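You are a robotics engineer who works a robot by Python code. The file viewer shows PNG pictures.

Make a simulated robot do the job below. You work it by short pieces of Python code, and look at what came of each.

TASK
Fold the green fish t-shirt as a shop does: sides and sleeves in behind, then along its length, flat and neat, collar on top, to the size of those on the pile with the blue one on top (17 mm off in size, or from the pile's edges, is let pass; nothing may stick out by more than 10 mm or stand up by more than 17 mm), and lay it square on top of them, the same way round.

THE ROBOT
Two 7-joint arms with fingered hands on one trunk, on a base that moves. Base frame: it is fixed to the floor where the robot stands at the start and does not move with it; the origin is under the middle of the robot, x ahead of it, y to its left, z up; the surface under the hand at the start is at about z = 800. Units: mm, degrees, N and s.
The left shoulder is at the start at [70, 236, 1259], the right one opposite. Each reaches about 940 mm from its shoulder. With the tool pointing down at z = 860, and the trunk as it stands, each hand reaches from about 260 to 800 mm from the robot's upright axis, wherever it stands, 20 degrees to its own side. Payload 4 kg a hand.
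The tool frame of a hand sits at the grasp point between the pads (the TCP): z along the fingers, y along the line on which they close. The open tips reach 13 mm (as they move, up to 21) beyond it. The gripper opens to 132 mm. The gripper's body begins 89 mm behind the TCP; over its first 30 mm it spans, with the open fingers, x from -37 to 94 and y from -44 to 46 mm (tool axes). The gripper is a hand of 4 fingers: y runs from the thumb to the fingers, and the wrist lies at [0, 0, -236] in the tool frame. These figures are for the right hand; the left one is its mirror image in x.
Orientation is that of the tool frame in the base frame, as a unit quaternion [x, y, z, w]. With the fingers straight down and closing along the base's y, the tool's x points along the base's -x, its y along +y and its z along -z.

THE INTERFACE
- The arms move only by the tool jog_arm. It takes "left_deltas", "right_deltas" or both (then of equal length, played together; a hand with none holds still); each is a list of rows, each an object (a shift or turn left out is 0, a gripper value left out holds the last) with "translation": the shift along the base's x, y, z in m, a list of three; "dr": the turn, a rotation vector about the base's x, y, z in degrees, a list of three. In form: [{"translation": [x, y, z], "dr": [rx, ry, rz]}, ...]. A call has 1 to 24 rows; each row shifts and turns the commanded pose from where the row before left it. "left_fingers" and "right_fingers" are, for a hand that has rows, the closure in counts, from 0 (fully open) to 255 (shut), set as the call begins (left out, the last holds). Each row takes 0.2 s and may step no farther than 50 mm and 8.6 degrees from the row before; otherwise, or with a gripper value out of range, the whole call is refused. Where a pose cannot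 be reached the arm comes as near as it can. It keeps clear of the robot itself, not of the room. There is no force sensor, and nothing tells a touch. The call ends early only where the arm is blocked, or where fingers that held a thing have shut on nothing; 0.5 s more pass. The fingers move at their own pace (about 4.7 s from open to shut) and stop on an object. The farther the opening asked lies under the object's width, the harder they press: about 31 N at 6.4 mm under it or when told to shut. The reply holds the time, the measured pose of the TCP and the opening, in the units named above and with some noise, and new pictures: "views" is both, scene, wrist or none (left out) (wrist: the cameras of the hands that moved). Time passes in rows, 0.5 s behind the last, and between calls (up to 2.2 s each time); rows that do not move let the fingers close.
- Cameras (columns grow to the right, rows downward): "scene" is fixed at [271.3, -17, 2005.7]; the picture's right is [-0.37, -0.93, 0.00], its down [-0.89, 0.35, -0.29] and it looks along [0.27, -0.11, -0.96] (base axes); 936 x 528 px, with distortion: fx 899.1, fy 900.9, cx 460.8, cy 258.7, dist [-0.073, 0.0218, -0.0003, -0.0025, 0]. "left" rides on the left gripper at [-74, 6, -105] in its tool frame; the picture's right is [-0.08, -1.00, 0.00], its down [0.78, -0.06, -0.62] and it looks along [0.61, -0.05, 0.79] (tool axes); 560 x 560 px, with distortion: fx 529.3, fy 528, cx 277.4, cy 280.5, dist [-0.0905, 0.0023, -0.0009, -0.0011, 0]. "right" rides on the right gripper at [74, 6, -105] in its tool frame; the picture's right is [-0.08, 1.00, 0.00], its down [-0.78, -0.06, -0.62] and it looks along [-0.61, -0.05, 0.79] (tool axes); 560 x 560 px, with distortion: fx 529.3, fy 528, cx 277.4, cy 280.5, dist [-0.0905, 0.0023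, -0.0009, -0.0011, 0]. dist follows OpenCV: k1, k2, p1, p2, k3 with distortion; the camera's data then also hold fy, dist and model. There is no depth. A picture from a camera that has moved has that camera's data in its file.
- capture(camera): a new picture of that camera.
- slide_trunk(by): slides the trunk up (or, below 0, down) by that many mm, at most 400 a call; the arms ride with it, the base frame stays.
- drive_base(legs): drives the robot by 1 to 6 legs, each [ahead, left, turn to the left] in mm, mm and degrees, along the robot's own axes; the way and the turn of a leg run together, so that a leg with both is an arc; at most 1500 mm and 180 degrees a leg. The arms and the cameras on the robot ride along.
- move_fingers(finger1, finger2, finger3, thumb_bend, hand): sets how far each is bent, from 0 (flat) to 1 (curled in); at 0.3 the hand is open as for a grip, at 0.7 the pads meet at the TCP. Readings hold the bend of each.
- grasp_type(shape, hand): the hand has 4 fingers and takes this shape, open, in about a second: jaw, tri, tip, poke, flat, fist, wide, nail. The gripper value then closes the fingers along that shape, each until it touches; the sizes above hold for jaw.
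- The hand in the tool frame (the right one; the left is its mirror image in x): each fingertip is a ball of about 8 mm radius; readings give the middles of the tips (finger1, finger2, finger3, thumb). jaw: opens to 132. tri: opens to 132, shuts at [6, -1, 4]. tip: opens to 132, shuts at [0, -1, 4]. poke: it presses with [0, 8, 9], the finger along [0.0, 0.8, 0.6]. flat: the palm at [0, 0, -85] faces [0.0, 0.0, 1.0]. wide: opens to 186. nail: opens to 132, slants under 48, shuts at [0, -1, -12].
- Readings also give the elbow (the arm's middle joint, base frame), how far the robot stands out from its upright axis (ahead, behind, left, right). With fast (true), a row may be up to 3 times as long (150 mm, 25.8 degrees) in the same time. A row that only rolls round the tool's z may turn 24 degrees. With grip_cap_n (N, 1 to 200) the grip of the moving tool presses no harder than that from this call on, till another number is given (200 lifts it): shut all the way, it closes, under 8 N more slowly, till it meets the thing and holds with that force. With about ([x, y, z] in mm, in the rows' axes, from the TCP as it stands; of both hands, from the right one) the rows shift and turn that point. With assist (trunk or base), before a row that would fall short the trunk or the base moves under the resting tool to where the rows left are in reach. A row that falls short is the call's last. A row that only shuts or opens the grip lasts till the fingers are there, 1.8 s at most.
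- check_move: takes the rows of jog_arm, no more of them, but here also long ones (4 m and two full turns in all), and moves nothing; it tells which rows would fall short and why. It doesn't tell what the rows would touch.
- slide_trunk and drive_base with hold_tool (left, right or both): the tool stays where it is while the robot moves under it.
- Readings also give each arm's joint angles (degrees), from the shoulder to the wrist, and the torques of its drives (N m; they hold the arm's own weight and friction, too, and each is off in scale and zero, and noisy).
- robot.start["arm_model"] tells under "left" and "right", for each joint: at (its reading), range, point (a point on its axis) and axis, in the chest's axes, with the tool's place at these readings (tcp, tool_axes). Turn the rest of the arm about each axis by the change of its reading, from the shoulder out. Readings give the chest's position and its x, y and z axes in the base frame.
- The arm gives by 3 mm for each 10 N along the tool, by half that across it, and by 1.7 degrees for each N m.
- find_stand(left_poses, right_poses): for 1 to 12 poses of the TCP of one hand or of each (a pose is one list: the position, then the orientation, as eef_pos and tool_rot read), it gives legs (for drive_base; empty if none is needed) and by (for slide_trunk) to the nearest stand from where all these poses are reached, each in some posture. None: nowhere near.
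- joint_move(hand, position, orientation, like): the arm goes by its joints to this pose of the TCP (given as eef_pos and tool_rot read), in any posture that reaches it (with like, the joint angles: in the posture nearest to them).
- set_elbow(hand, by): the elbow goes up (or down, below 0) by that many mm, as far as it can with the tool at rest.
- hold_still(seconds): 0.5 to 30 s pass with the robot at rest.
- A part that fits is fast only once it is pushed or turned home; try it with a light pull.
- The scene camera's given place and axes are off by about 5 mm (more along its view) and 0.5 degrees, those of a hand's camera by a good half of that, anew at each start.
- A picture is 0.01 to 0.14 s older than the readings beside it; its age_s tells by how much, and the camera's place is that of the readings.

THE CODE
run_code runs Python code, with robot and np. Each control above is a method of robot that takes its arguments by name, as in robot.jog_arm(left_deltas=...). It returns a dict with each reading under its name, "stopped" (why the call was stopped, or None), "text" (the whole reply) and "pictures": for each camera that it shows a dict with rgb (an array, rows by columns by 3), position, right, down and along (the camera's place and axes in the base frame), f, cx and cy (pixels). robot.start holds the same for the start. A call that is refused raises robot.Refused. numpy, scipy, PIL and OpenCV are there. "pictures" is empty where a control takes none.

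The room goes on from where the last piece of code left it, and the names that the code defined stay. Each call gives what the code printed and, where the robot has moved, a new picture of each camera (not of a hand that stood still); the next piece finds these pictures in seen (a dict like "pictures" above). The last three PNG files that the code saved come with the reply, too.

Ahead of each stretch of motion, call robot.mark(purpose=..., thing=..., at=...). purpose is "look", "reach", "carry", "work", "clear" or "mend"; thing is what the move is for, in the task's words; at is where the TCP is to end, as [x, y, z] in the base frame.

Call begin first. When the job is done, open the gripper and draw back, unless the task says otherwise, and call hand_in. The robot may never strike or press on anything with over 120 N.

Request:
begin()

```text
The code runs in /workdir/runs/start0.
t: 0.0
left_eef_pos: [481.5, 54.2, 1051.3]
left_tool_rot: [0.003, 1.0, 0.0, 0.002]
left_gripper_width: 131.8
left_shape: jaw
left_bend: [0.3, 0.3, 0.3, 0.3]
left_fingertips: [[-23.2, 74.0, 5.0], [0.5, 74.4, 4.7], [23.6, 73.3, 4.9], [-0.2, -76.5, 3.6]]
left_joint angles: [123.2, 17.9, -112.6, 107.6, -69.2, 26.1, -92.0]
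left_joint torques: [19.53, 1.85, 7.71, -2.99, -0.01, 0.08, -0.01]
left_elbow: [361.1, 315.1, 1433.9]
right_eef_pos: [545.5, -372.6, 1118.6]
right_tool_rot: [-0.004, 1.0, -0.001, -0.003]
right_gripper_width: 131.8
right_shape: jaw
right_bend: [0.3, 0.3, 0.3, 0.3]
right_fingertips: [[23.0, 73.7, 4.8], [0.3, 74.3, 5.0], [-23.4, 73.7, 4.9], [-0.5, -73.9, 4.3]]
right_joint angles: [-37.8, 139.3, 36.6, 92.3, -75.2, 36.2, 37.7]
right_joint torques: [14.27, 8.79, 7.85, -5.98, 0.32, -0.03, -0.53]
right_elbow: [259.1, -448.0, 1460.9]
trunk travel left (down, up): [-738.0, 202.0]
robot x, y, heading: [0.4, -3.6, 0.1]
stands out: [600.0, 290.0, 380.0, 540.0]
chest position: [4.7, -1.3, 1258.0]
chest axes: [[1.0, 0.0, -0.0036], [0.0, 1.0, 0.001], [0.0036, -0.001, 1.0]]
at 0 s; pictures: scene, right, left
```

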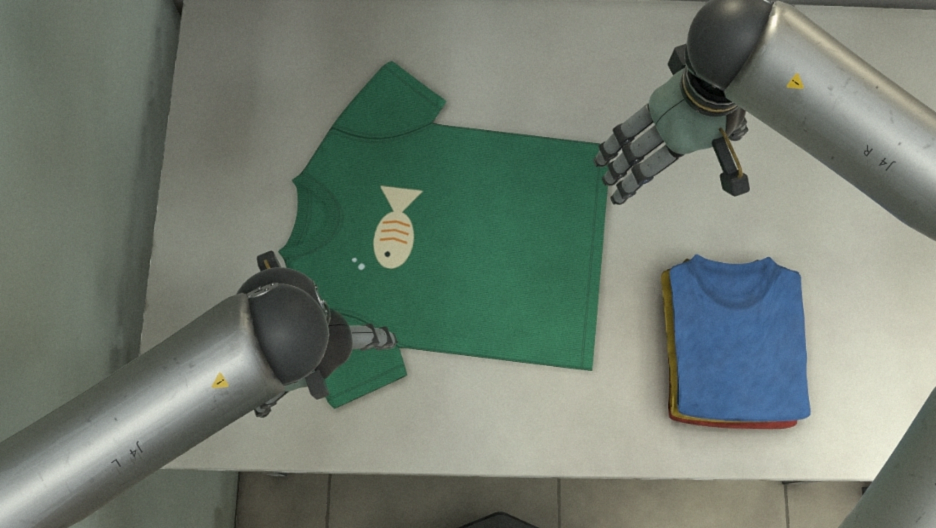

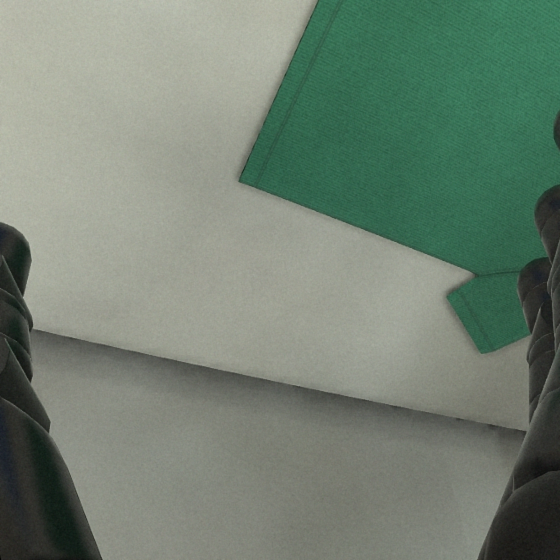

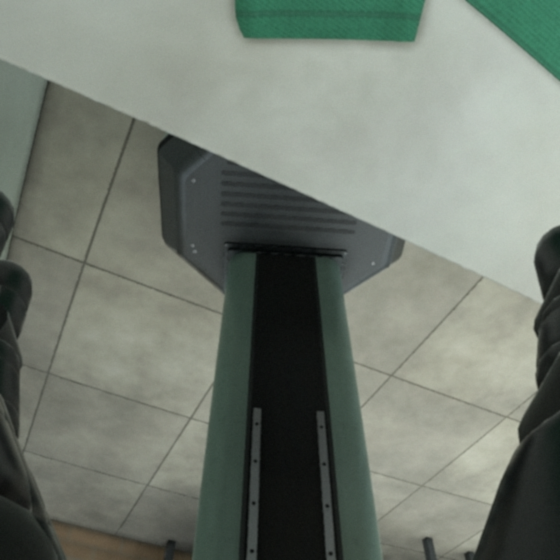

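```python
import numpy as np, cv2, json
from PIL import Image
S=robot.start
print(S.keys())
for k,p in S['pictures'].items():
    print(k,{a:(b if a!='rgb' else b.shape) for a,b in p.items()})
print(S['arm_model'])
print(S['text'])
im=S['pictures']['scene']['rgb']
Image.fromarray(im).resize((1872,1056),Image.LANCZOS).save('s0.png')
```

```text
dict_keys(['stopped', 'text', 't', 'left_eef_pos', 'left_tool_rot', 'left_gripper_width', 'left_shape', 'left_bend', 'left_fingertips', 'left_joint angles', 'left_joint torques', 'left_elbow', 'right_eef_pos', 'right_tool_rot', 'right_gripper_width', 'right_shape', 'right_bend', 'right_fingertips', 'right_joint angles', 'right_joint torques', 'right_elbow', 'trunk travel left (down, up)', 'robot x, y, heading', 'stands out', 'chest position', 'chest axes', 'pictures', 'arm_model'])
scene {'position': array([ 271.3,  -17. , 2005.7]), 'right': array([-0.3666, -0.9304,  0.    ]), 'down': array([-0.891 ,  0.3511, -0.2879]), 'along': array([ 0.2678, -0.1055, -0.9577]), 'f': 899.1, 'cx': 460.8, 'cy': 258.7, 'fy': 900.9, 'dist': array([-0.073 ,  0.0218, -0.0003, -0.0025,  0.    ]), 'model': 'radial', 'age_s': 0.12, 'rgb': (528, 936, 3)}
right {'position': array([ 472.2, -367.7, 1225.1]), 'right': array([ 0.0715,  0.9975, -0.0013]), 'down': array([ 0.7874, -0.0556,  0.614 ]), 'along': array([ 0.6123, -0.0449, -0.7894]), 'f': 529.3, 'cx': 277.4, 'cy': 280.5, 'fy': 528.0, 'dist': array([-0.0905,  0.0023, -0.0009, -0.0011,  0.    ]), 'model': 'radial', 'age_s': 0.105, 'rgb': (560, 560, 3)}
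left {'position': array([ 556.3,   59.3, 1157.9]), 'right': array([ 7.220e-02, -9.974e-01,  3.000e-04]), 'down': array([-0.7883, -0.0568,  0.6126]), 'along': array([-0.6111, -0.0446, -0.7903]), 'f': 529.3, 'cx': 277.4, 'cy': 280.5, 'fy': 528.0, 'dist': array([-0.0905,  0.0023, -0.0009, -0.0011,  0.    ]), 'model': 'radial', 'age_s': 0.112, 'rgb': (560, 560, 3)}
{'left': {'at': [123.18, 17.89, -112.62, 107.56, -69.18, 26.09, -92.0], 'range': [[-66.0, 170.0], [-23.0, 147.0], [-147.0, 147.0], [2.0, 144.0], [-84.0, 84.0], [-115.0, 115.0], [-172.0, 172.0]], 'point': [[65.4, 163.5, 0.4], [65.4, 236.8, 0.3], [148.2, 268.8, 54.8], [355.5, 316.1, 176.9], [436.1, 56.3, 102.9], [471.4, 57.1, 32.8], [472.0, 56.9, -22.2]], 'axis': [[0.0, -1.0, 0.001], [-0.5503, 0.0008, 0.835], [-0.7946, -0.3077, -0.5234], [0.4093, 0.3651, -0.8361], [-0.8929, -0.0282, -0.4494], [-0.03, 0.9995, -0.0032], [-0.0108, 0.0029, 0.9999]], 'slides': [False, False, False, False, False, False, False], 'tcp': [473.9, 56.4, -203.5], 'tool_axes': [[-0.9999, 0.0049, -0.0108], [0.0049, 1.0, -0.0028], [0.0108, -0.0029, -0.9999]]}, 'right': {'at': [-37.76, 139.28, 36.57, 92.33, -75.23, 36.15, 37.73], 'range': [[-66.0, 170.0], [-23.0, 147.0], [-147.0, 147.0], [2.0, 144.0], [-84.0, 84.0], [-115.0, 115.0], [-172.0, 172.0]], 'point': [[65.4, -161.0, 0.7], [65.4, -234.3, 0.8], [113.5, -302.2, 63.4], [253.3, -446.5, 204.0], [508.2, -332.6, 164.9], [536.9, -369.3, 101.8], [537.0, -369.5, 46.8]], 'axis': [[0.0, -1.0, 0.001], [-0.7929, 0.0006, 0.6094], [0.4619, -0.6518, 0.6015], [-0.1531, 0.6094, 0.7779], [0.4971, -0.6329, 0.5936], [0.7868, 0.6172, -0.0008], [0.0022, -0.0041, -1.0]], 'slides': [False, False, False, False, False, False, False], 'tcp': [537.4, -370.2, -134.6], 'tool_axes': [[-1.0, -0.0066, -0.0022], [-0.0066, 1.0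, -0.0042], [0.0022, -0.0041, -1.0]]}}
t: 0.0
left_eef_pos: [481.5, 54.2, 1051.3]
left_tool_rot: [0.003, 1.0, 0.0, 0.002]
left_gripper_width: 131.8
left_shape: jaw
left_bend: [0.3, 0.3, 0.3, 0.3]
left_fingertips: [[-23.2, 74.0, 5.0], [0.5, 74.4, 4.7], [23.6, 73.3, 4.9], [-0.2, -76.5, 3.6]]
left_joint angles: [123.2, 17.9, -112.6, 107.6, -69.2, 26.1, -92.0]
left_joint torques: [19.53, 1.85, 7.71, -2.99, -0.01, 0.08, -0.01]
left_elbow: [361.1, 315.1, 1433.9]
right_eef_pos: [545.5, -372.6, 1118.6]
right_tool_rot: [-0.004, 1.0, -0.001, -0.003]
right_gripper_width: 131.8
right_shape: jaw
right_bend: [0.3, 0.3, 0.3, 0.3]
right_fingertips: [[23.0, 73.7, 4.8], [0.3, 74.3, 5.0], [-23.4, 73.7, 4.9], [-0.5, -73.9, 4.3]]
right_joint angles: [-37.8, 139.3, 36.6, 92.3, -75.2, 36.2, 37.7]
right_joint torques: [14.27, 8.79, 7.85, -5.98, 0.32, -0.03, -0.53]
right_elbow: [259.1, -448.0, 1460.9]
trunk travel left (down, up): [-738.0, 202.0]
robot x, y, heading: [0.4, -3.6, 0.1]
stands out: [600.0, 290.0, 380.0, 540.0]
chest position: [4.7, -1.3, 1258.0]
chest axes: [[1.0, 0.0, -0.0036], [0.0, 1.0, 0.001], [0.0036, -0.001, 1.0]]
at 0 s; pictures: s0.png
```

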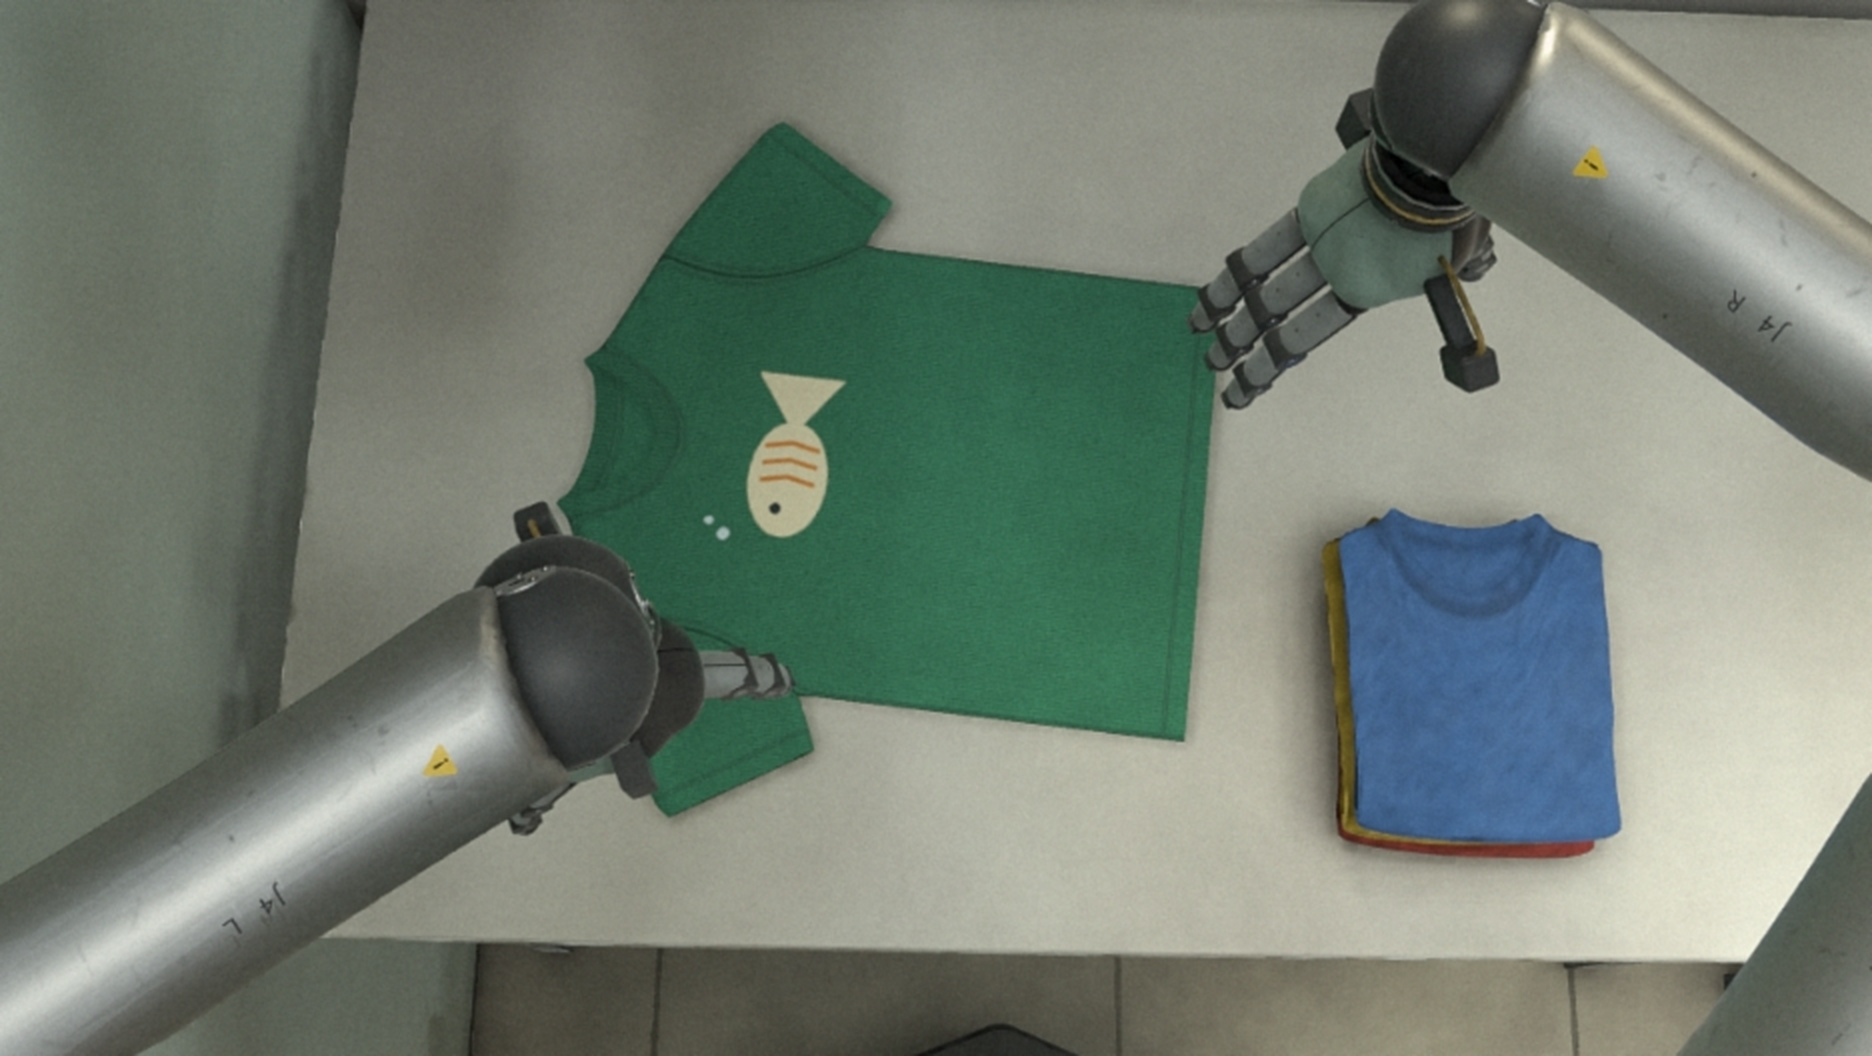

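```python
from scipy.spatial.transform import Rotation as Rot
def K(p): return np.array([[p['f'],0,p['cx']],[0,p['fy'],p['cy']],[0,0,1.]])
def CR(p):
    M=np.array([p['right'],p['down'],p['along']]);u,s,vt=np.linalg.svd(M);return u@vt
def ray(p,uv):
    n=cv2.undistortPointsIter(np.array([[uv]],float),K(p),np.array(p['dist'],float),None,None,(3,50,1e-9))[0,0]
    d=CR(p).T@np.array([n[0],n[1],1]);return d/np.linalg.norm(d)
def onz(p,uv,z):
    d=ray(p,uv);o=np.array(p['position']);return o+d*(z-o[2])/d[2]
def proj(p,X):
    X=np.atleast_2d(np.array(X,float));c=(X-p['position'])@CR(p).T
    x=c[:,0]/c[:,2];y=c[:,1]/c[:,2];k1,k2,p1,p2,k3=p['dist'];r2=x*x+y*y
    f=1+k1*r2+k2*r2*r2
    xd=x*f+2*p1*x*y+p2*(r2+2*x*x);yd=y*f+p1*(r2+2*y*y)+2*p2*x*y
    o=np.stack([p['f']*xd+p['cx'],p['fy']*yd+p['cy']],1);o[(c[:,2]<=0)|(r2>1.5)]=-1e4
    return o
def tri(obs):
    A=np.zeros((3,3));b=np.zeros(3)
    for p,uv in obs:
        d=ray(p,uv);M=np.eye(3)-np.outer(d,d);A+=M;b+=M@p['position']
    X=np.linalg.solve(A,b)
    return X,[np.linalg.norm(np.cross(X-p['position'],ray(p,uv))) for p,uv in obs]
def ortho(p,z,x0=150,x1=1000,y0=-800,y1=450,s=1.2,name=None,grid=50):
    # up = +x, right = -y
    H=int((x1-x0)*s);W=int((y1-y0)*s)
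    xs=x1-(np.arange(H)+.5)/s;ys=y1-(np.arange(W)+.5)/s
    X,Y=np.meshgrid(xs,ys,indexing='ij')
    uv=proj(p,np.stack([X.ravel(),Y.ravel(),np.full(X.size,z)],1)).astype(np.float32)
    o=cv2.remap(p['rgb'],uv[:,0].reshape(H,W),uv[:,1].reshape(H,W),cv2.INTER_CUBIC)
    o=np.ascontiguousarray(o)
    if grid:
        ov=o.copy()
        for x in range(int(np.ceil(x0/grid))*grid,int(x1),grid):
            r=int((x1-x)*s);cv2.line(ov,(0,r),(W,r),(255,255,0),1);cv2.putText(o,str(x),(2,r-2),0,.4,(255,0,0),1)
        for y in range(int(np.ceil(y0/grid))*grid,int(y1),grid):
            c=int((y1-y)*s);cv2.line(ov,(c,0),(c,H),(255,255,0),1);cv2.putText(o,str(y),(c+2,12),0,.4,(255,0,0),1)
        o=cv2.addWeighted(ov,.25,o,.75,0)
    if name: Image.fromarray(o).save(name)
    return o
P0=S['pictures'];sc=P0['scene']
print(tri([(sc,(391.5,61)),(P0['right'],(482,353))]))
print(tri([(sc,(446,102)),(P0['right'],(446,294))]))
print(tri([(sc,(434,123)),(P0['right'],(476,275))]))
print(tri([(sc,(407,375)),(P0['left'],(416,41))]))
print(tri([(sc,(334.5,408)),(P0['left'],(243,38))]))
ortho(sc,800,name='o0.png')
for nm,uv in dict(hemnear=(592.5,370.5),pitnear=(400,347),slnear1=(407,375),slnear2=(334.5,408),collarnear=(278,250),collarfar=(292,180),shfar=(331,129),slfar2=(391.5,61),slfar1=(446,102),pitfar=(434,123)).items():
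    print(nm,onz(sc,uv,802).round(1))
print('hemfar',onz(P0['right'],(239,181),802))
```

```text
(array([ 931.27166674, -163.89526968,  799.3130298 ]), [np.float64(4.461862135128229), np.float64(4.461862135128724)])
(array([ 839.92955215, -216.67982185,  795.89585739]), [np.float64(3.675308412555705), np.float64(3.675308412555849)])
(array([ 814.63975444, -188.32337851,  797.2012288 ]), [np.float64(2.8714298809883934), np.float64(2.871429880988301)])
(array([482.60125278, -26.59272894, 818.8591198 ]), [np.float64(5.217533439774247), np.float64(5.217533439774201)])
(array([475.69394016,  78.81440866, 808.16284391]), [np.float64(3.9757313025344483), np.float64(3.975731302534465)])
hemnear [ 396.  -257.7  802. ]
pitnear [521.9 -27.  802. ]
slnear1 [482.5 -22.4 802. ]
slnear2 [476.4  83.3 802. ]
collarnear [713.9  84.5 802. ]
collarfar [806.7  32.9 802. ]
shfar [861.7 -45.5 802. ]
slfar2 [ 933.9 -166.4  802. ]
slfar1 [ 840.5 -217.9  802. ]
pitfar [ 815.2 -189.2  802. ]
hemfar [ 686.37930691 -417.68272409  802.        ]
at 0 s; pictures: o0.png
```

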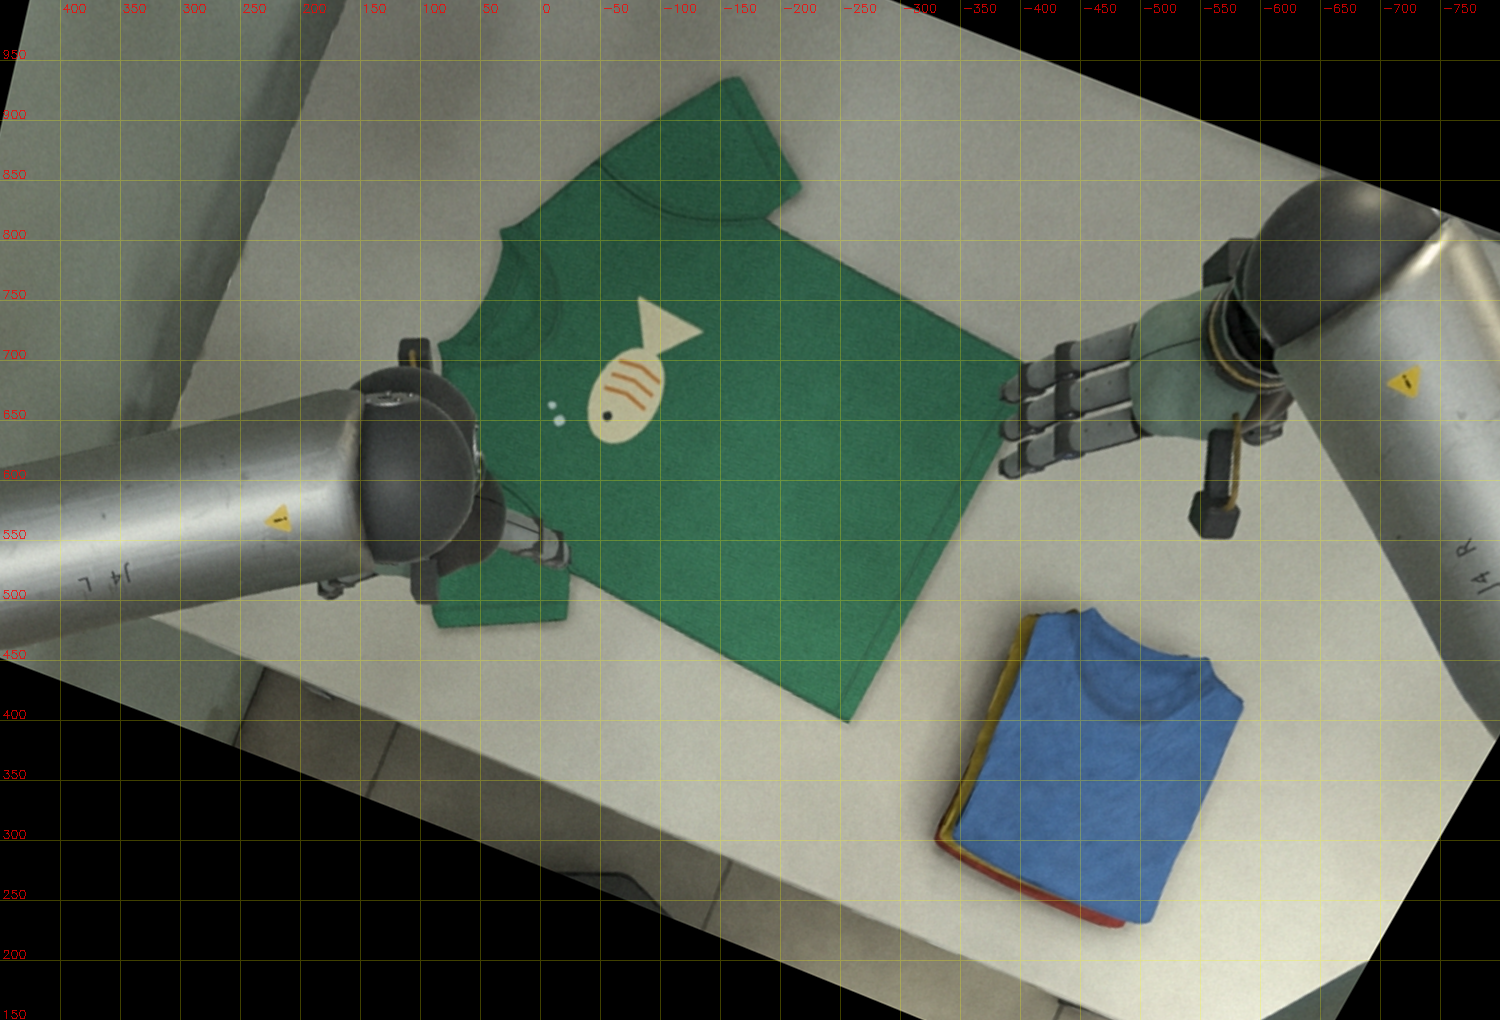

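```python
import time,os
print(os.cpu_count())
def crop(p,x0,y0,x1,y1,s,name):
    Image.fromarray(p['rgb'][y0:y1,x0:x1]).resize((int((x1-x0)*s),int((y1-y0)*s)),Image.BICUBIC).save(name)
caps=[robot.capture(camera='scene')['pictures']['scene'] for i in range(4)]
sc=dict(caps[0]);sc['rgb']=np.mean([c['rgb'] for c in caps],0).astype(np.uint8)
sc0=sc
crop(sc,640,235,840,445,5,'a.png');crop(sc,260,50,480,300,4,'b.png')
for nm,uv,z in [('edgeL',(165,468),800),('edgeR',(870,480),800),('left1',(183,0),800),('left2',(141,335),800),('far1',(800,3),800),('far2',(935,9),800),('wall1',(238,475),0),('wall2',(236,527),0),('basecorner',(500,512),150)]:
    print(nm,onz(sc,uv,z).round(0))
print(onz(P0['right'],(35,329),800),onz(P0['right'],(520,429),800))
print(onz(P0['left'],(5,62),800),onz(P0['left'],(530,298),800),onz(P0['left'],(48,84),0),onz(P0['left'],(13,236),0))
for uv in [(168,135),(158,148),(163,243),(222,290),(403,240),(403,255),(345,290)]: print(uv,onz(P0['left'],uv,150).round(0),onz(P0['left'],uv,250).round(0))
```

```text
2
edgeL [483. 319. 800.]
edgeR [ 123. -545.  800.]
left1 [1155.   97.  800.]
left2 [668. 299. 800.]
far1 [ 801. -796.  800.]
far2 [ 715. -995.  800.]
wall1 [552. 396.   0.]
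wall2 [449. 434.   0.]
basecorner [ 271. -101.  150.]
[ 851.81608443 -667.60257474  800.        ] [1079.63216137  -82.73467679  800.        ]
[451.02190424 233.8498377  800.        ] [ 275.89350097 -189.05572096  800.        ] [170.8507321  536.13242195   0.        ] [-240.35318837  704.59815468    0.        ]
(168, 135) [130. 247. 150.] [172. 229. 250.]
(158, 148) [100. 269. 150.] [145. 248. 250.]
(163, 243) [-133.  272.  150.] [-65. 251. 250.]
(222, 290) [-262.  135.  150.] [-181.  128.  250.]
(403, 240) [ -85. -276.  150.] [ -22. -242.  250.]
(403, 255) [-127. -285.  150.] [ -59. -251.  250.]
(345, 290) [-241. -165.  150.] [-161. -142.  250.]
at 0 s; pictures: a.png, b.png
```

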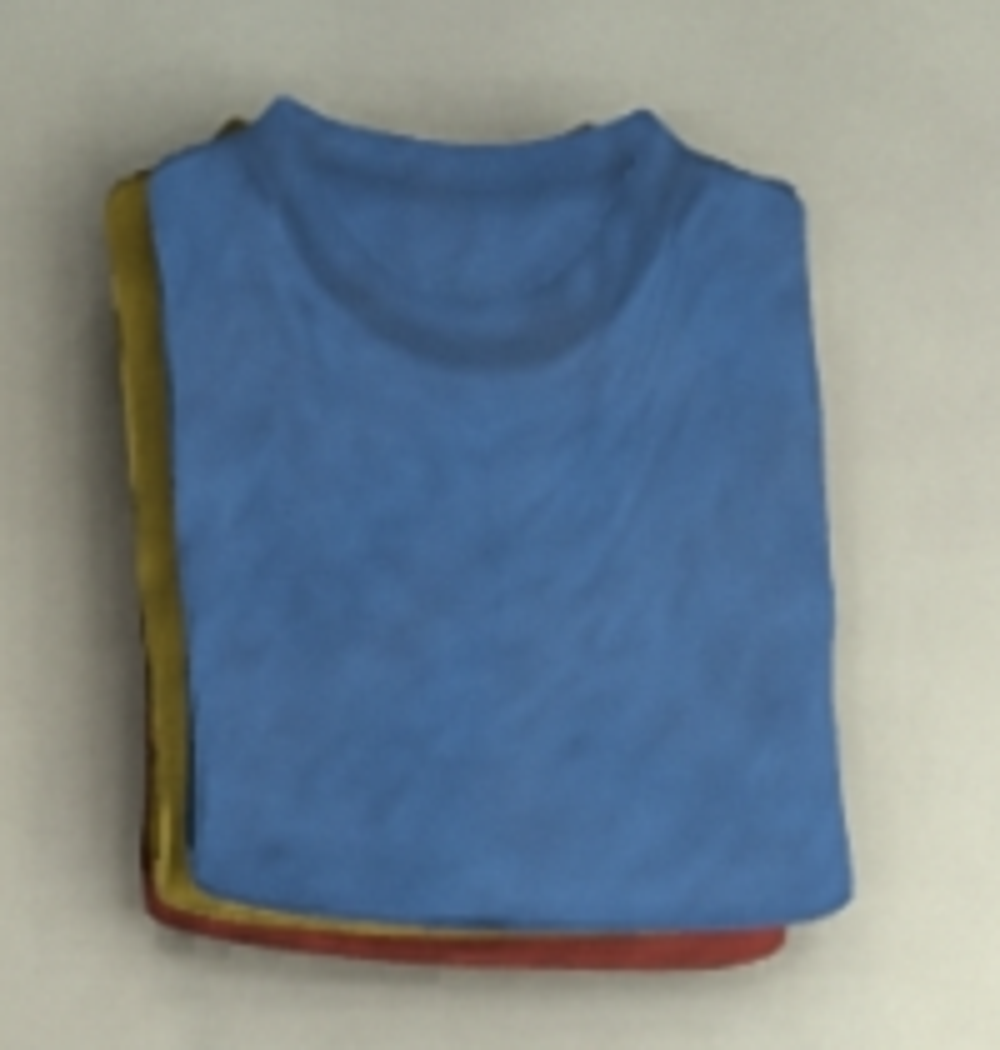

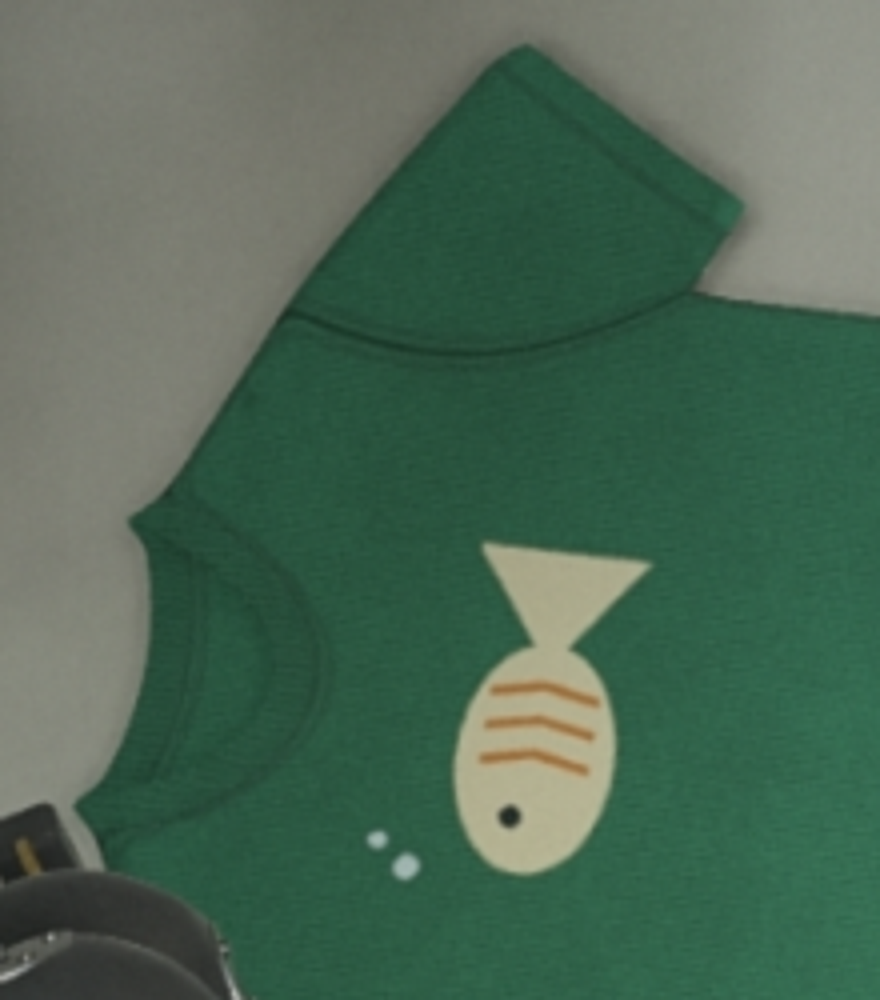

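```python
for z in (830,845,860):
    pts={k:onz(sc,(640+a/5-.4,235+b/5-.4),z) for k,(a,b) in dict(tl=(148,178),cl=(283,95),cr=(645,110),tr=(803,192),br=(853,915),bl=(195,890),bm=(520,928),cm=(460,145)).items()}
    d=lambda a,b:np.linalg.norm(pts[a]-pts[b]).round(1)
    print(z,'w',d('tl','tr'),d('bl','br'),'len',d('tl','bl'),d('tr','br'),'collar',d('cl','cr'),'tot',np.linalg.norm((pts['cl']+pts['cr'])/2-pts['bm']).round(1),d('cm','bm'))
    print({k:v[:2].round(0).tolist() for k,v in pts.items()})
R0=Rot.from_quat([0,1,0,0])
def ori(yaw,lean=0,leandir=0):
    # tool down, yawed; then fingers tipped by lean toward heading leandir
    ax=np.array([np.sin(np.radians(leandir)),-np.cos(np.radians(leandir)),0])
    return Rot.from_rotvec(ax*np.radians(lean))*Rot.from_euler('z',yaw,degrees=True)*R0
print(ori(0,30,0).apply([0,0,1]),ori(90).apply([0,1,0]))
def pose(p,R): return list(map(float,p))+list(map(float,R.as_quat()))
r=robot.find_stand(left_poses=[pose([820,-11,812],ori(61))],right_poses=[pose([629,-362,812],ori(61))]);print(r['text'])
r=robot.check_move(left_deltas=[{'translation':[.338,-.065,-.24],'dr':[0,0,61]}],right_deltas=[{'translation':[.084,.01,-.306],'dr':[0,0,61]}]);print(r)
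```

```text
830 w 182.3 175.2 len 193.5 197.5 collar 101.1 tot 225.6 213.4
{'tl': [480.0, -406.0], 'cl': [488.0, -451.0], 'cr': [447.0, -543.0], 'tr': [410.0, -574.0], 'br': [229.0, -495.0], 'bl': [300.0, -335.0], 'bm': [259.0, -411.0], 'cm': [457.0, -490.0]}
845 w 180.0 172.9 len 191.0 195.0 collar 99.8 tot 222.7 210.7
{'tl': [478.0, -401.0], 'cl': [485.0, -445.0], 'cr': [445.0, -537.0], 'tr': [408.0, -567.0], 'br': [229.0, -489.0], 'bl': [300.0, -331.0], 'bm': [259.0, -406.0], 'cm': [455.0, -484.0]}
860 w 177.6 170.7 len 188.5 192.4 collar 98.6 tot 219.8 207.9
{'tl': [475.0, -396.0], 'cl': [482.0, -440.0], 'cr': [442.0, -530.0], 'tr': [406.0, -560.0], 'br': [230.0, -483.0], 'bl': [300.0, -327.0], 'bm': [259.0, -401.0], 'cm': [452.0, -478.0]}
[ 0.5        0.        -0.8660254] [-1.00000000e+00  2.22044605e-16  0.00000000e+00]
legs: [[225.0, -75.0, 0.0]]
by: -100.0
{'stopped': None, 'text': 'left hand would fall short: row 1 (row 1: joint 3 at its end (1 is at the shoulder); short by 158.0 mm and 23.0 degrees; no clear posture reaches the last pose from here; it does with the base 200.0 mm ahead and 0.0 to the left; with assist the robot looks for a place from which the rows are in reach)\nright hand would fall short: row 1 (row 1: joint 1, 2 at its end (1 is at the shoulder); short by 83.0 mm and 16.0 degrees; another posture of the arm reaches the last pose; with assist the robot looks for a place from which the rows are in reach)\nleft fingertips at the last pose, as now bent (base frame): [[765.0, 47.0, 807.0], [754.0, 27.0, 807.0], [743.0, 7.0, 807.0], [885.0, -47.0, 808.0]]\nright fingertips at the last pose, as now bent (base frame): [[552.0, -346.0, 809.0], [563.0, -326.0, 809.0], [574.0, -306.0, 809.0], [694.0, -397.0, 810.0]]', 'left hand would fall short': 'row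 1 (row 1: joint 3 at its end (1 is at the shoulder); short by 158.0 mm and 23.0 degrees; no clear posture reaches the last pose from here; it does with the base 200.0 mm ahead and 0.0 to the left; with assist the robot looks for a place from which the rows are in reach)', 'right hand would fall short': 'row 1 (row 1: joint 1, 2 at its end (1 is at the shoulder); short by 83.0 mm and 16.0 degrees; another posture of the arm reaches the last pose; with assist the robot looks for a place from which the rows are in reach)', 'left fingertips at the last pose, as now bent (base frame)': [[765.0, 47.0, 807.0], [754.0, 27.0, 807.0], [743.0, 7.0, 807.0], [885.0, -47.0, 808.0]], 'right fingertips at the last pose, as now bent (base frame)': [[552.0, -346.0, 809.0], [563.0, -326.0, 809.0], [574.0, -306.0, 809.0], [694.0, -397.0, 810.0]], 'pictures': {}}
at 0 s; pictures: scene
```

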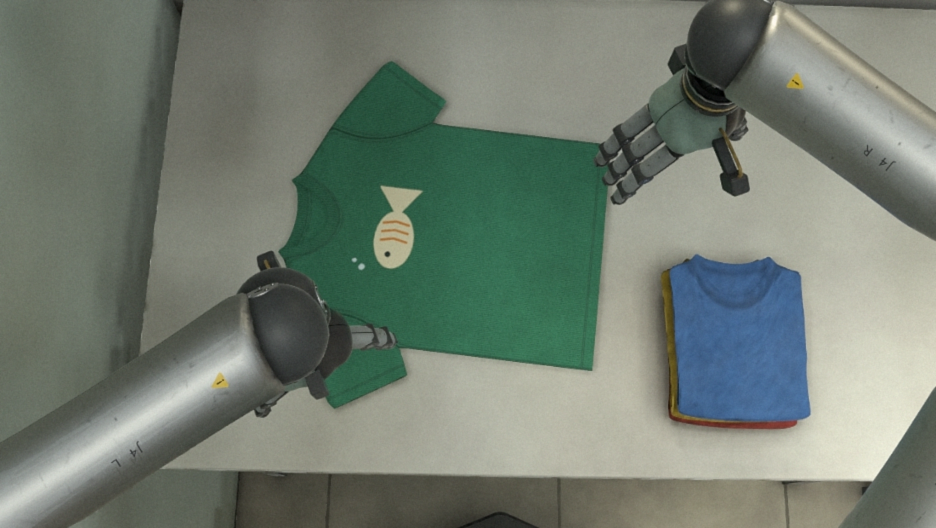

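```python
from scipy.optimize import least_squares
AM=S['arm_model']
def rodr(a,t):
    Kx=np.array([[0,-a[2],a[1]],[a[2],0,-a[0]],[-a[1],a[0],0]]);return np.eye(3)+np.sin(t)*Kx+(1-np.cos(t))*Kx@Kx
AMn={h:dict(at=np.array(m['at']),rng=np.array(m['range']),pt=np.array(m['point']),ax=np.array([a/np.linalg.norm(a) for a in m['axis']]),tcp=np.array(m['tcp']),R=np.array(m['tool_axes']).T) for h,m in AM.items()}
def fk(h,q):
    m=AMn[h];R=np.eye(3);t=np.zeros(3);pts=[];axs=[]
    for i in range(7):
        pts.append(R@m['pt'][i]+t);axs.append(R@m['ax'][i])
        Ri=rodr(m['ax'][i],np.radians(q[i]-m['at'][i]));t=R@(m['pt'][i]-Ri@m['pt'][i])+t;R=R@Ri
    return R@m['tcp']+t,R@m['R'],np.array(pts),np.array(axs)
def ik(h,p,R,q0,it=60,marg=3):
    m=AMn[h];q=np.array(q0,float);lo=m['rng'][:,0]+marg;hi=m['rng'][:,1]-marg;mid=(lo+hi)/2;half=(hi-lo)/2
    for k in range(it):
        x,Rx,pts,axs=fk(h,q)
        e=np.r_[p-x,300*Rot.from_matrix(R@Rx.T).as_rotvec()]
        J=np.vstack([np.cross(axs,x-pts).T,300*axs.T])*np.pi/180
        g=-((q-mid)/half)**7*2*(k<it-8)
        w=np.ones(7)
        for _ in range(3):
            Jw=J*w;Ji=Jw.T@np.linalg.inv(Jw@Jw.T+.05*np.eye(6))
            dq=Ji@e+(np.eye(7)-Ji@Jw)@(g*w);dq*=w
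            b=((q<=lo)&(dq<0))|((q>=hi)&(dq>0))
            if not b.any():break
            w[b]=0
        dq*=min(1,8/max(1e-9,abs(dq).max()));q=np.clip(q+dq,lo,hi)
    x,Rx,pts,axs=fk(h,q)
    return q,np.linalg.norm(p-x),np.degrees(Rot.from_matrix(R@Rx.T).magnitude()),pts
t0=time.time()
for h in ('left','right'):
  for dz in (-446,-346,-246,-100):
    print(h,'tcp z rel chest',dz)
    sg=1 if h=='left' else -1
    for x in range(850,200,-100):
        row=''
        for y in np.array([400,300,200,100,0,-100,-200])*sg:
            q,e,a,pts=ik(h,np.array([x,y,dz]),ori(90).as_matrix(),AMn[h]['at'],it=40)
            row+=('%5d'%pts[3][1] if e<3 and a<1.5 else '    .')
        print(x,row)
print(time.time()-t0)
```

```text
left tcp z rel chest -446
850     .    .    .    .    .    .    .
750     .    .    .    .    .    .    .
650   386  359  306  228  114    .    .
550   484  446  387  311  222  117    .
450   537  497  431  346  253  157    .
350   571  532  453  349  247  153    .
250   585  563    .  310  202  119    .
left tcp z rel chest -346
850     .    .    .    .    .    .    .
750     .    .    .    .    .    .    .
650   406  376  323  248  145    .    .
550   494  456  397  322  234  132    .
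450   546  506  440  355  262  166    .
350   577  541  462  358  255  161    .
250     .    .    .    .  208  124    .
left tcp z rel chest -246
850     .    .    .    .    .    .    .
750     .    .    .    .    .    .    .
650   399  370  318  245  145    .    .
550   489  452  395  322  235  134    .
450   540  504  442  361  270  173    .
350     .  541  478  374  273  176   88
250     .    .    .    .  240  148    .
left tcp z rel chest -100
850     .    .    .    .    .    .    .
750     .    .    .    .    .    .    .
650     .  312  265  194    .    .    .
550   439  410  361  295  211  107    .
450     .  470  421  352  267  170    .
350     .  508  465  388  294  195   95
250     .    .    .    .  293  191   98
right tcp z rel chest -446
850     .    .    .    .    .    .    .
750     .    .    .    .    .    .    .
650     .    .    .    .    .    .    .
550     .    .    .    .    .    .    .
450  -483    .    .    .    .    .    .
350  -536 -465    .    .    .    .    .
250  -576    .    .    .    .    .    .
right tcp z rel chest -346
850     .    .    .    .    .    .    .
750     .    .    .    .    .    .    .
650     .    .    .    .    .    .    .
550  -448 -423    .    .    .    .    .
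450  -502 -461 -419    .    .    .    .
350  -555 -500 -425    .    .    .    .
250     .    .    .    .    .    .    .
right tcp z rel chest -246
850     .    .    .    .    .    .    .
750     .    .    .    .    .    .    .
650     .    .    .    .    .    .    .
550  -448 -425    .    .    .    .    .
450  -502 -468 -421    .    .    .    .
350  -545 -509 -476    .    .    .    .
250     .    .    .    .    .    .    .
right tcp z rel chest -100
850     .    .    .    .    .    .    .
750     .    .    .    .    .    .    .
650     .    .    .    .    .    .    .
550  -425 -419    .    .    .    .    .
450  -465 -445 -417    .    .    .    .
350  -490 -485 -446    .    .    .    .
250     .    .    .    .    .    .    .
4.218625545501709
at 0 s; pictures: none, as the robot has not moved
```

```python
rng=np.random.default_rng(0)
def allik(h,p,R,n=25):
    m=AMn[h];out=[]
    for i in range(n):
        q0=rng.uniform(m['rng'][:,0],m['rng'][:,1])
        q,e,a,pts=ik(h,np.array(p,float),R.as_matrix(),q0,it=80)
        if e<2 and a<1:
            if not any(np.abs(q-o[0]).max()<15 for o in out): out.append((q,pts[3]))
    return out
for h,p,R in [('left',[550,200,-446],ori(90)),('right',[550,-200,-446],ori(90)),('right',[680,-200,-346],ori(90)),('right',[720,-200,-346],ori(90)),('right',[350,-200,-346],ori(90)),('right',[450,100,-346],ori(45))]:
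    print(h,p)
    for q,e in allik(h,p,R): print('   ',q.round(0),e.round(0))
m=AMn['right'];print(np.linalg.norm(m['pt'][3]-m['pt'][1]),np.linalg.norm(m['pt'][5]-m['pt'][3]),np.linalg.norm(m['tcp']-m['pt'][5]))
```

```text
left [550, 200, -446]
    [  83.   33. -104.   85.  -72.   -4.  -38.] [371. 399. -44.]
    [  95.   29. -124.   88.  -59.    5.  -30.] [383. 380.  10.]
right [550, -200, -446]
    [  94.   29. -123.   88.  -60.    5.  -31.] [ 382. -381.    7.]
right [680, -200, -346]
    [  97.   13. -122.   49.  -71.   26.  -52.] [ 409. -284.   30.]
    [ 96. -19. 118.  46.  75.  21.  61.] [ 402. -145.   20.]
    [102. -18. 135.  54.  62.  33.  50.] [ 400. -150.   50.]
right [720, -200, -346]
    [  93.   -1. -144.   24.  -65.   50.  -54.] [ 413. -208.   -5.]
    [ 93.  -5. 144.  23.  65.  49.  61.] [ 414. -225.   -7.]
    [  57.   -3.    7.   46.  -31. -105. -152.] [ 373. -222. -162.]
    [ 69.  -8.  -7.  23.  64. -94. 126.] [ 397. -183.  -93.]
right [350, -200, -346]
    [-58. 143.  43. 138. -54.  -1.  -0.] [ 324. -427.  134.]
    [ 104.   47. -114.  137.  -73.   -4.   -2.] [ 320. -467.   51.]
right [450, 100, -346]
    [ 107.   -9. -117.   90.  -60.   17.   54.] [ 393. -155.   89.]
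348.7484623622017 311.1810405535658 236.4022419521439
at 0 s; pictures: none, as the robot has not moved
```

```python
TH=np.radians(-22.5);U=np.array([np.cos(TH),np.sin(TH)]);V=np.array([-np.sin(TH),np.cos(TH)])
def uv2xy(u,v): return u*U+v*V
def xy2uv(p): return np.array([p[0]*U[0]+p[1]*U[1],p[0]*V[0]+p[1]*V[1]])
cmd={h:[np.array(S[h+'_eef_pos']),Rot.from_quat(S[h+'_tool_rot'])] for h in('left','right')}
def rows_from(p,R,wps):
    out=[]
    for q,Q in wps:
        q=np.array(q,float)
        out.append({'translation':((q-p)/1000).tolist(),'dr':np.degrees((Q*R.inv()).as_rotvec()).tolist()});p,R=q,Q
    return out
def chk(L=None,Rr=None,full=False):
    kw={}
    if L: kw['left_deltas']=rows_from(*cmd['left'],L)
    if Rr: kw['right_deltas']=rows_from(*cmd['right'],Rr)
    r=robot.check_move(**kw)
    t=[l for l in r['text'].split('\n') if 'fingertips' not in l]
    return ' | '.join(t)
t0=time.time()
for yaw in (20,90):
  print('yaw',yaw)
  for x in (700,650,600,550,450,400,350,300,260):
    row=''
    for y in (300,200,100,0,-50,-100,-150,-200,-250):
        s=chk(L=[([480,150,900],ori(yaw)),([x,y,815],ori(yaw))])
        row+='  .  ' if 'fall short' in s and 'would fall short: row' in s else '  ok '
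    print(x,row)
print(time.time()-t0, s)
```

```text
yaw 20
700   ok   ok   ok   .    .    .    .    .    .  
650   ok   ok   ok   ok   ok   .    .    .    .  
600   ok   ok   ok   ok   ok   ok   .    .    .  
550   ok   ok   ok   ok   ok   ok   .    .    .  
450   ok   ok   ok   ok   ok   ok   ok   .    .  
400   ok   ok   ok   ok   ok   ok   ok   ok   .  
350   ok   ok   ok   ok   ok   ok   ok   ok   .  
300   ok   ok   ok   ok   ok   ok   ok   ok   .  
260   ok   ok   ok   ok   ok   ok   ok   .    .  
yaw 90
700   ok   ok   ok   .    .    .    .    .    .  
650   ok   ok   ok   ok   ok   .    .    .    .  
600   ok   ok   ok   ok   ok   ok   .    .    .  
550   ok   ok   ok   ok   ok   ok   .    .    .  
450   ok   ok   ok   ok   ok   ok   ok   .    .  
400   ok   ok   ok   ok   ok   ok   ok   ok   .  
350   ok   ok   ok   ok   ok   ok   ok   ok   .  
300   ok   ok   ok   ok   ok   ok   ok   ok   .  
260   ok   ok   ok   ok   ok   ok   ok   .    .  
21.622792720794678 left hand would fall short: row 2 (row 2: the arm would meet the robot's body; short by 61.0 mm and 0.0 degrees; no clear posture reaches the last pose from here; it does with the base -71.0 mm ahead and -71.0 to the left; it does with the tool turned by [-15.0, 0.0, 0.0] degrees about the base axes; with assist the robot looks for a place from which the rows are in reach)
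at 0 s; pictures: scene
```

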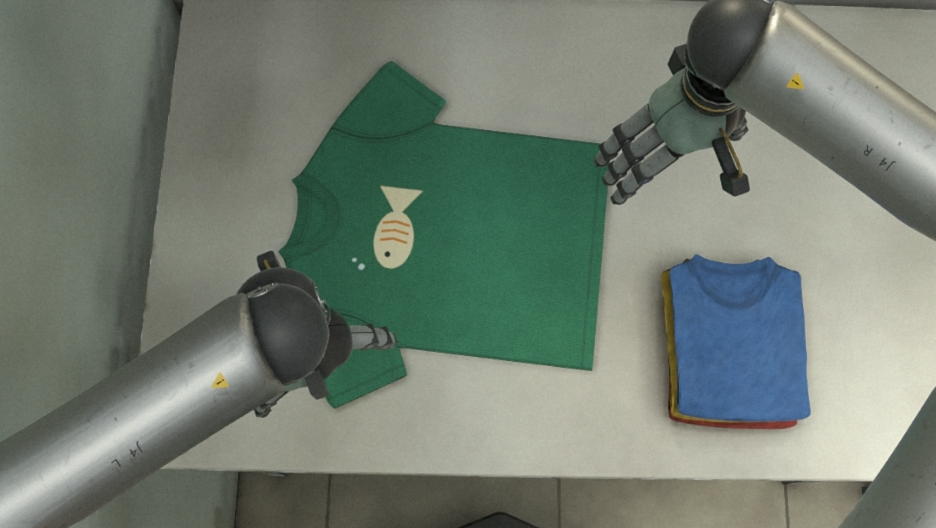

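```python
def rot2(a): a=np.radians(a);return np.array([[np.cos(a),-np.sin(a)],[np.sin(a),np.cos(a)]])
def dirv(a): a=np.radians(a);return np.array([np.cos(a),np.sin(a)])
CH=np.array([4.5,2.3,1258.])
QG=[94,29,-123,88,-60,5,-31]
def plan(phi,Lrel,base,verbose=True):
    c=dirv(90+phi);t=dirv(phi);ub,vb,hd=base
    toT=lambda p:np.array([ub,vb])+rot2(hd)@np.array(p[:2])
    toR=lambda p:rot2(-hd)@(np.array(p)-[ub,vb])
    F=lambda al,ac:np.array(Lrel)+c*(al-405)+t*ac
    P=[('grasp1',toR([758,288]),toR([720,-90]),815,84-hd,0),
       ('top',F(405,380),F(25,380),1170,90+phi,40),
       ('mid',F(405,200),F(25,200),990,90+phi,20),
       ('rel1',F(405,15),F(25,15),815,90+phi,0),
       ('grasp2',F(315,322),F(25,230),815,90+phi,0),
       ('rel2',F(315,38),F(25,130),815,90+phi,0),
       ('grasp3',F(25,160),F(25,20),815,phi,0),
       ('apex3',F(215,160),F(215,20),1000,phi,0),
       ('rel3',F(405,160),F(405,20),815,phi,0),
       ('grasp4',F(245,160),F(245,20),815,phi,0)]
    for nm,l,r,z,yaw,lean in P:
        o=[]
        for h,p in(('left',l),('right',r)):
            q,e,a,pts=ik(h,np.r_[p,z]-CH,ori(yaw,lean,phi).as_matrix(),QG,it=70)
            o.append('%s rel %s uv %s err %.0f elbow v %.0f z %.0f'%(h[0],p.round(0),toT(p).round(0),e,toT(pts[3]+CH)[1],pts[3][2]+1258))
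        print(nm,*o,sep=' | ')
plan(30,[285,170],(190,-10,-3))
print(ik('right',np.array([535,-230,1000.])-CH,ori(84).as_matrix(),QG)[:3])
```

```text
grasp1 | l rel [552. 327.] uv [758. 288.] err 0 elbow v 437 z 1248 | r rel [533. -52.] uv [720. -90.] err 0 elbow v -313 z 1245
top | l rel [614. 360.] uv [822. 317.] err 0 elbow v 445 z 1445 | r rel [804.  31.] uv [995. -21.] err 0 elbow v -264 z 1380
mid | l rel [458. 270.] uv [662. 236.] err 0 elbow v 442 z 1390 | r rel [648. -59.] uv [ 834. -103.] err 0 elbow v -367 z 1341
rel1 | l rel [298. 178.] uv [497. 152.] err 0 elbow v 407 z 1228 | r rel [ 488. -152.] uv [ 669. -187.] err 0 elbow v -412 z 1254
grasp2 | l rel [609. 253.] uv [811. 211.] err 0 elbow v 357 z 1239 | r rel [674. -44.] uv [861. -89.] err 0 elbow v -167 z 1206
rel2 | l rel [363. 111.] uv [558.  82.] err 0 elbow v 337 z 1241 | r rel [588. -94.] uv [ 772. -135.] err 0 elbow v -317 z 1246
grasp3 | l rel [614. -79.] uv [ 799. -121.] err 5 elbow v 68 z 1226 | r rel [ 492. -149.] uv [ 674. -185.] err 0 elbow v -413 z 1241
apex3 | l rel [519.  85.] uv [712.  48.] err 0 elbow v 293 z 1399 | r rel [397.  15.] uv [588. -15.] err 0 elbow v -286 z 1406
rel3 | l rel [424. 250.] uv [626. 217.] err 0 elbow v 454 z 1253 | r rel [302. 180.] uv [501. 154.] err 0 elbow v -114 z 1187
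grasp4 | l rel [504. 111.] uv [699.  75.] err 0 elbow v 310 z 1259 | r rel [382.  41.] uv [574.  11.] err 0 elbow v -247 z 1238
(array([ 117.82150054,   37.8786702 , -121.39573094,  102.06073964,
        -72.37676218,   18.58819193,  -22.9873162 ]), np.float64(3.639754730461873e-13), np.float64(1.8878152080782123e-14))
at 0 s; pictures: none, as the robot has not moved
```

```python
LOG=[]
def show(r,hs=('left','right')):
    LOG.append(r)
    print('t',r['t'],'stopped',r['stopped'],'base',r['robot x, y, heading'],'chest',r['chest position'])
    for h in hs:
        R=Rot.from_quat(r[h+'_tool_rot'])
        print(' ',h,r[h+'_eef_pos'],'dcmd',(np.array(r[h+'_eef_pos'])-cmd[h][0]).round(1),np.degrees((R*cmd[h][1].inv()).as_rotvec()).round(1),'w',r[h+'_gripper_width'],'q',r[h+'_joint angles'],'elbow uv',xy2uv(r[h+'_elbow']).round(0),r[h+'_elbow'][2])
robot.mark(purpose='reach',thing='green fish t-shirt',at=[535,-230,1000])
r=robot.joint_move(hand='right',position=[535,-230,1000],orientation=ori(84).as_quat().tolist(),like=[112,36,-122,100,-68,16,-23])
cmd['right']=[np.array([535,-230,1000.]),ori(84)]
show(r);print(r['text'])
```

```text
t 6.9 stopped None base [0.4, -3.6, 0.1] chest [4.9, -0.8, 1258.5]
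  left [481.5, 54.4, 1050.9] dcmd [ 0.   0.2 -0.4] [0.  0.1 0. ] w 131.8 q [123.1, 17.8, -112.6, 107.5, -69.2, 26.1, -92.0] elbow uv [213. 428.] 1433.9
  right [535.0, -229.6, 999.8] dcmd [ 0.   0.4 -0.2] [-0.2  0.   0.1] w 131.8 q [116.3, 38.6, -118.0, 102.8, -74.9, 17.1, -22.5] elbow uv [ 474. -269.] 1374.0
t: 6.9
left_eef_pos: [481.5, 54.4, 1050.9]
left_tool_rot: [0.003, 1.0, 0.0, 0.001]
left_gripper_width: 131.8
left_shape: jaw
left_bend: [0.3, 0.3, 0.3, 0.3]
left_fingertips: [[-23.2, 74.0, 5.0], [0.5, 74.4, 4.7], [23.6, 73.3, 4.9], [-0.2, -76.5, 3.6]]
left_joint angles: [123.1, 17.8, -112.6, 107.5, -69.2, 26.1, -92.0]
left_joint torques: [19.73, 1.69, 7.84, -2.97, 0.02, 0.07, 0.02]
left_elbow: [360.9, 314.1, 1433.9]
right_eef_pos: [535.0, -229.6, 999.8]
right_tool_rot: [-0.67, 0.743, -0.001, -0.001]
right_gripper_width: 131.8
right_shape: jaw
right_bend: [0.3, 0.3, 0.3, 0.3]
right_fingertips: [[23.0, 73.7, 4.8], [0.3, 74.3, 5.0], [-23.4, 73.7, 4.9], [-0.5, -73.9, 4.3]]
right_joint angles: [116.3, 38.6, -118.0, 102.8, -74.9, 17.1, -22.5]
right_joint torques: [16.37, -0.48, 8.84, -3.97, 0.2, -0.08, -0.46]
right_elbow: [335.1, -429.9, 1374.0]
trunk travel left (down, up): [-738.0, 202.0]
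robot x, y, heading: [0.4, -3.6, 0.1]
stands out: [620.0, 290.0, 380.0, 510.0]
chest position: [4.9, -0.8, 1258.5]
chest axes: [[1.0, 0.0, -0.0038], [0.0, 1.0, 0.0006], [0.0038, -0.0006, 1.0]]
at 7 s; pictures: scene, right
```

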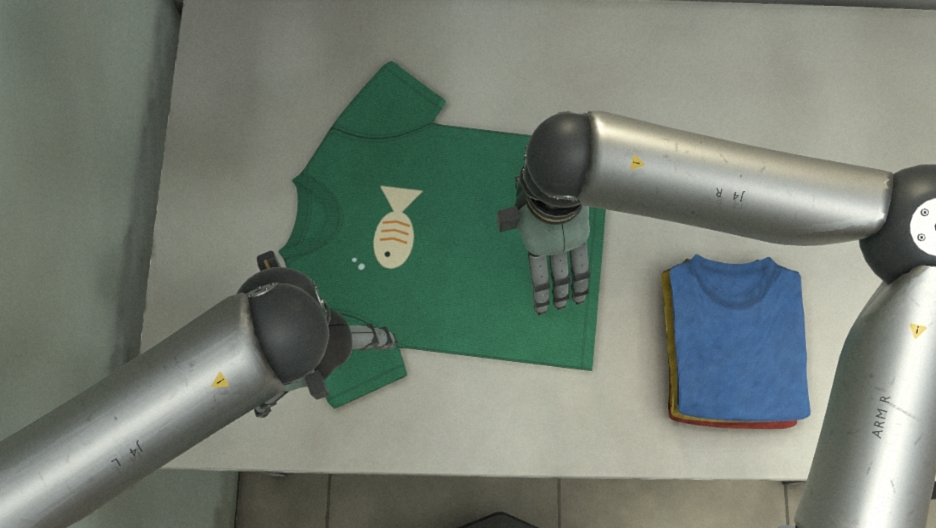

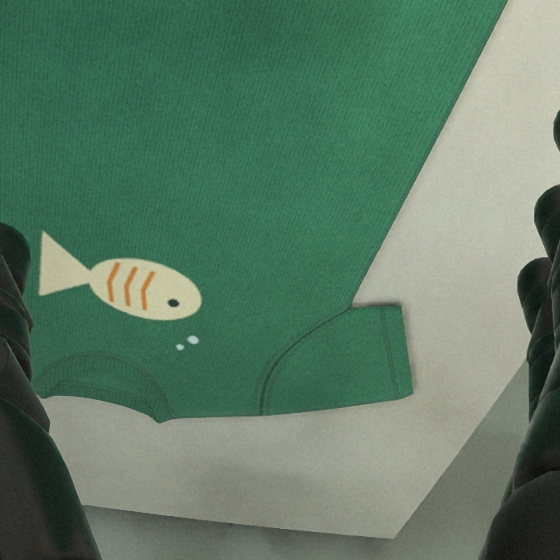

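```python
P1=dict(seen)
def seq(phi,Lrel,sep=70,tiltout=0):
    c=dirv(90+phi);t=dirv(phi)
    F=lambda al,ac:np.array(Lrel)+c*(al-405)+t*ac+[0.4,-3.6]
    P=[('grasp1',[530,325],[510,-55],815,87,0),
       ('top',F(405,380),F(25,335),1170,85+phi,40),
       ('mid',F(405,200),F(25,200),990,90+phi,20),
       ('rel1',F(405,15),F(25,15),815,90+phi,0),
       ('grasp2',F(315,322),F(25,230),815,90+phi,0),
       ('rel2',F(315,38),F(25,130),815,90+phi,0),
       ('up',F(200,160),F(25,20),900,45+phi,0),
       ('grasp3',F(25,90+sep),F(25,90-sep),815,phi,0),
       ('apex3',F(215,90+sep),F(215,90-sep),1000,phi,0),
       ('rel3',F(395,90+sep),F(395,90-sep),815,phi,0),
       ('grasp4',F(245,90+sep),F(245,90-sep),815,phi,0),
       ('lift4',F(260,90+sep),F(260,90-sep),1080,phi,0)]
    L=[(np.r_[l,z],ori(y,le,phi)) for n,l,r_,z,y,le in P];Rr=[(np.r_[r_,z],ori(y,le,phi)) for n,l,r_,z,y,le in P]
    return L,Rr
for phi,Lr in [(32,[285,172]),(36,[280,165]),(40,[275,160])]:
    L,Rr=seq(phi,Lr);print(phi,chk(L,Rr))
```

```text
32 every row is in reach
36 right hand would fall short: row 5 (row 5: joint 3 at its end (1 is at the shoulder); short by 15.0 mm and 0.0 degrees; the last pose is in reach with the trunk moved by 100.0 mm; with assist the robot looks for a place from which the rows are in reach)
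40 right hand would fall short: row 5, 6 (row 5: joint 3 at its end (1 is at the shoulder); short by 31.0 mm and 0.0 degrees; the last pose is in reach with the trunk moved by 100.0 mm; with assist the robot looks for a place from which the rows are in reach)
at 7 s; pictures: scene
```

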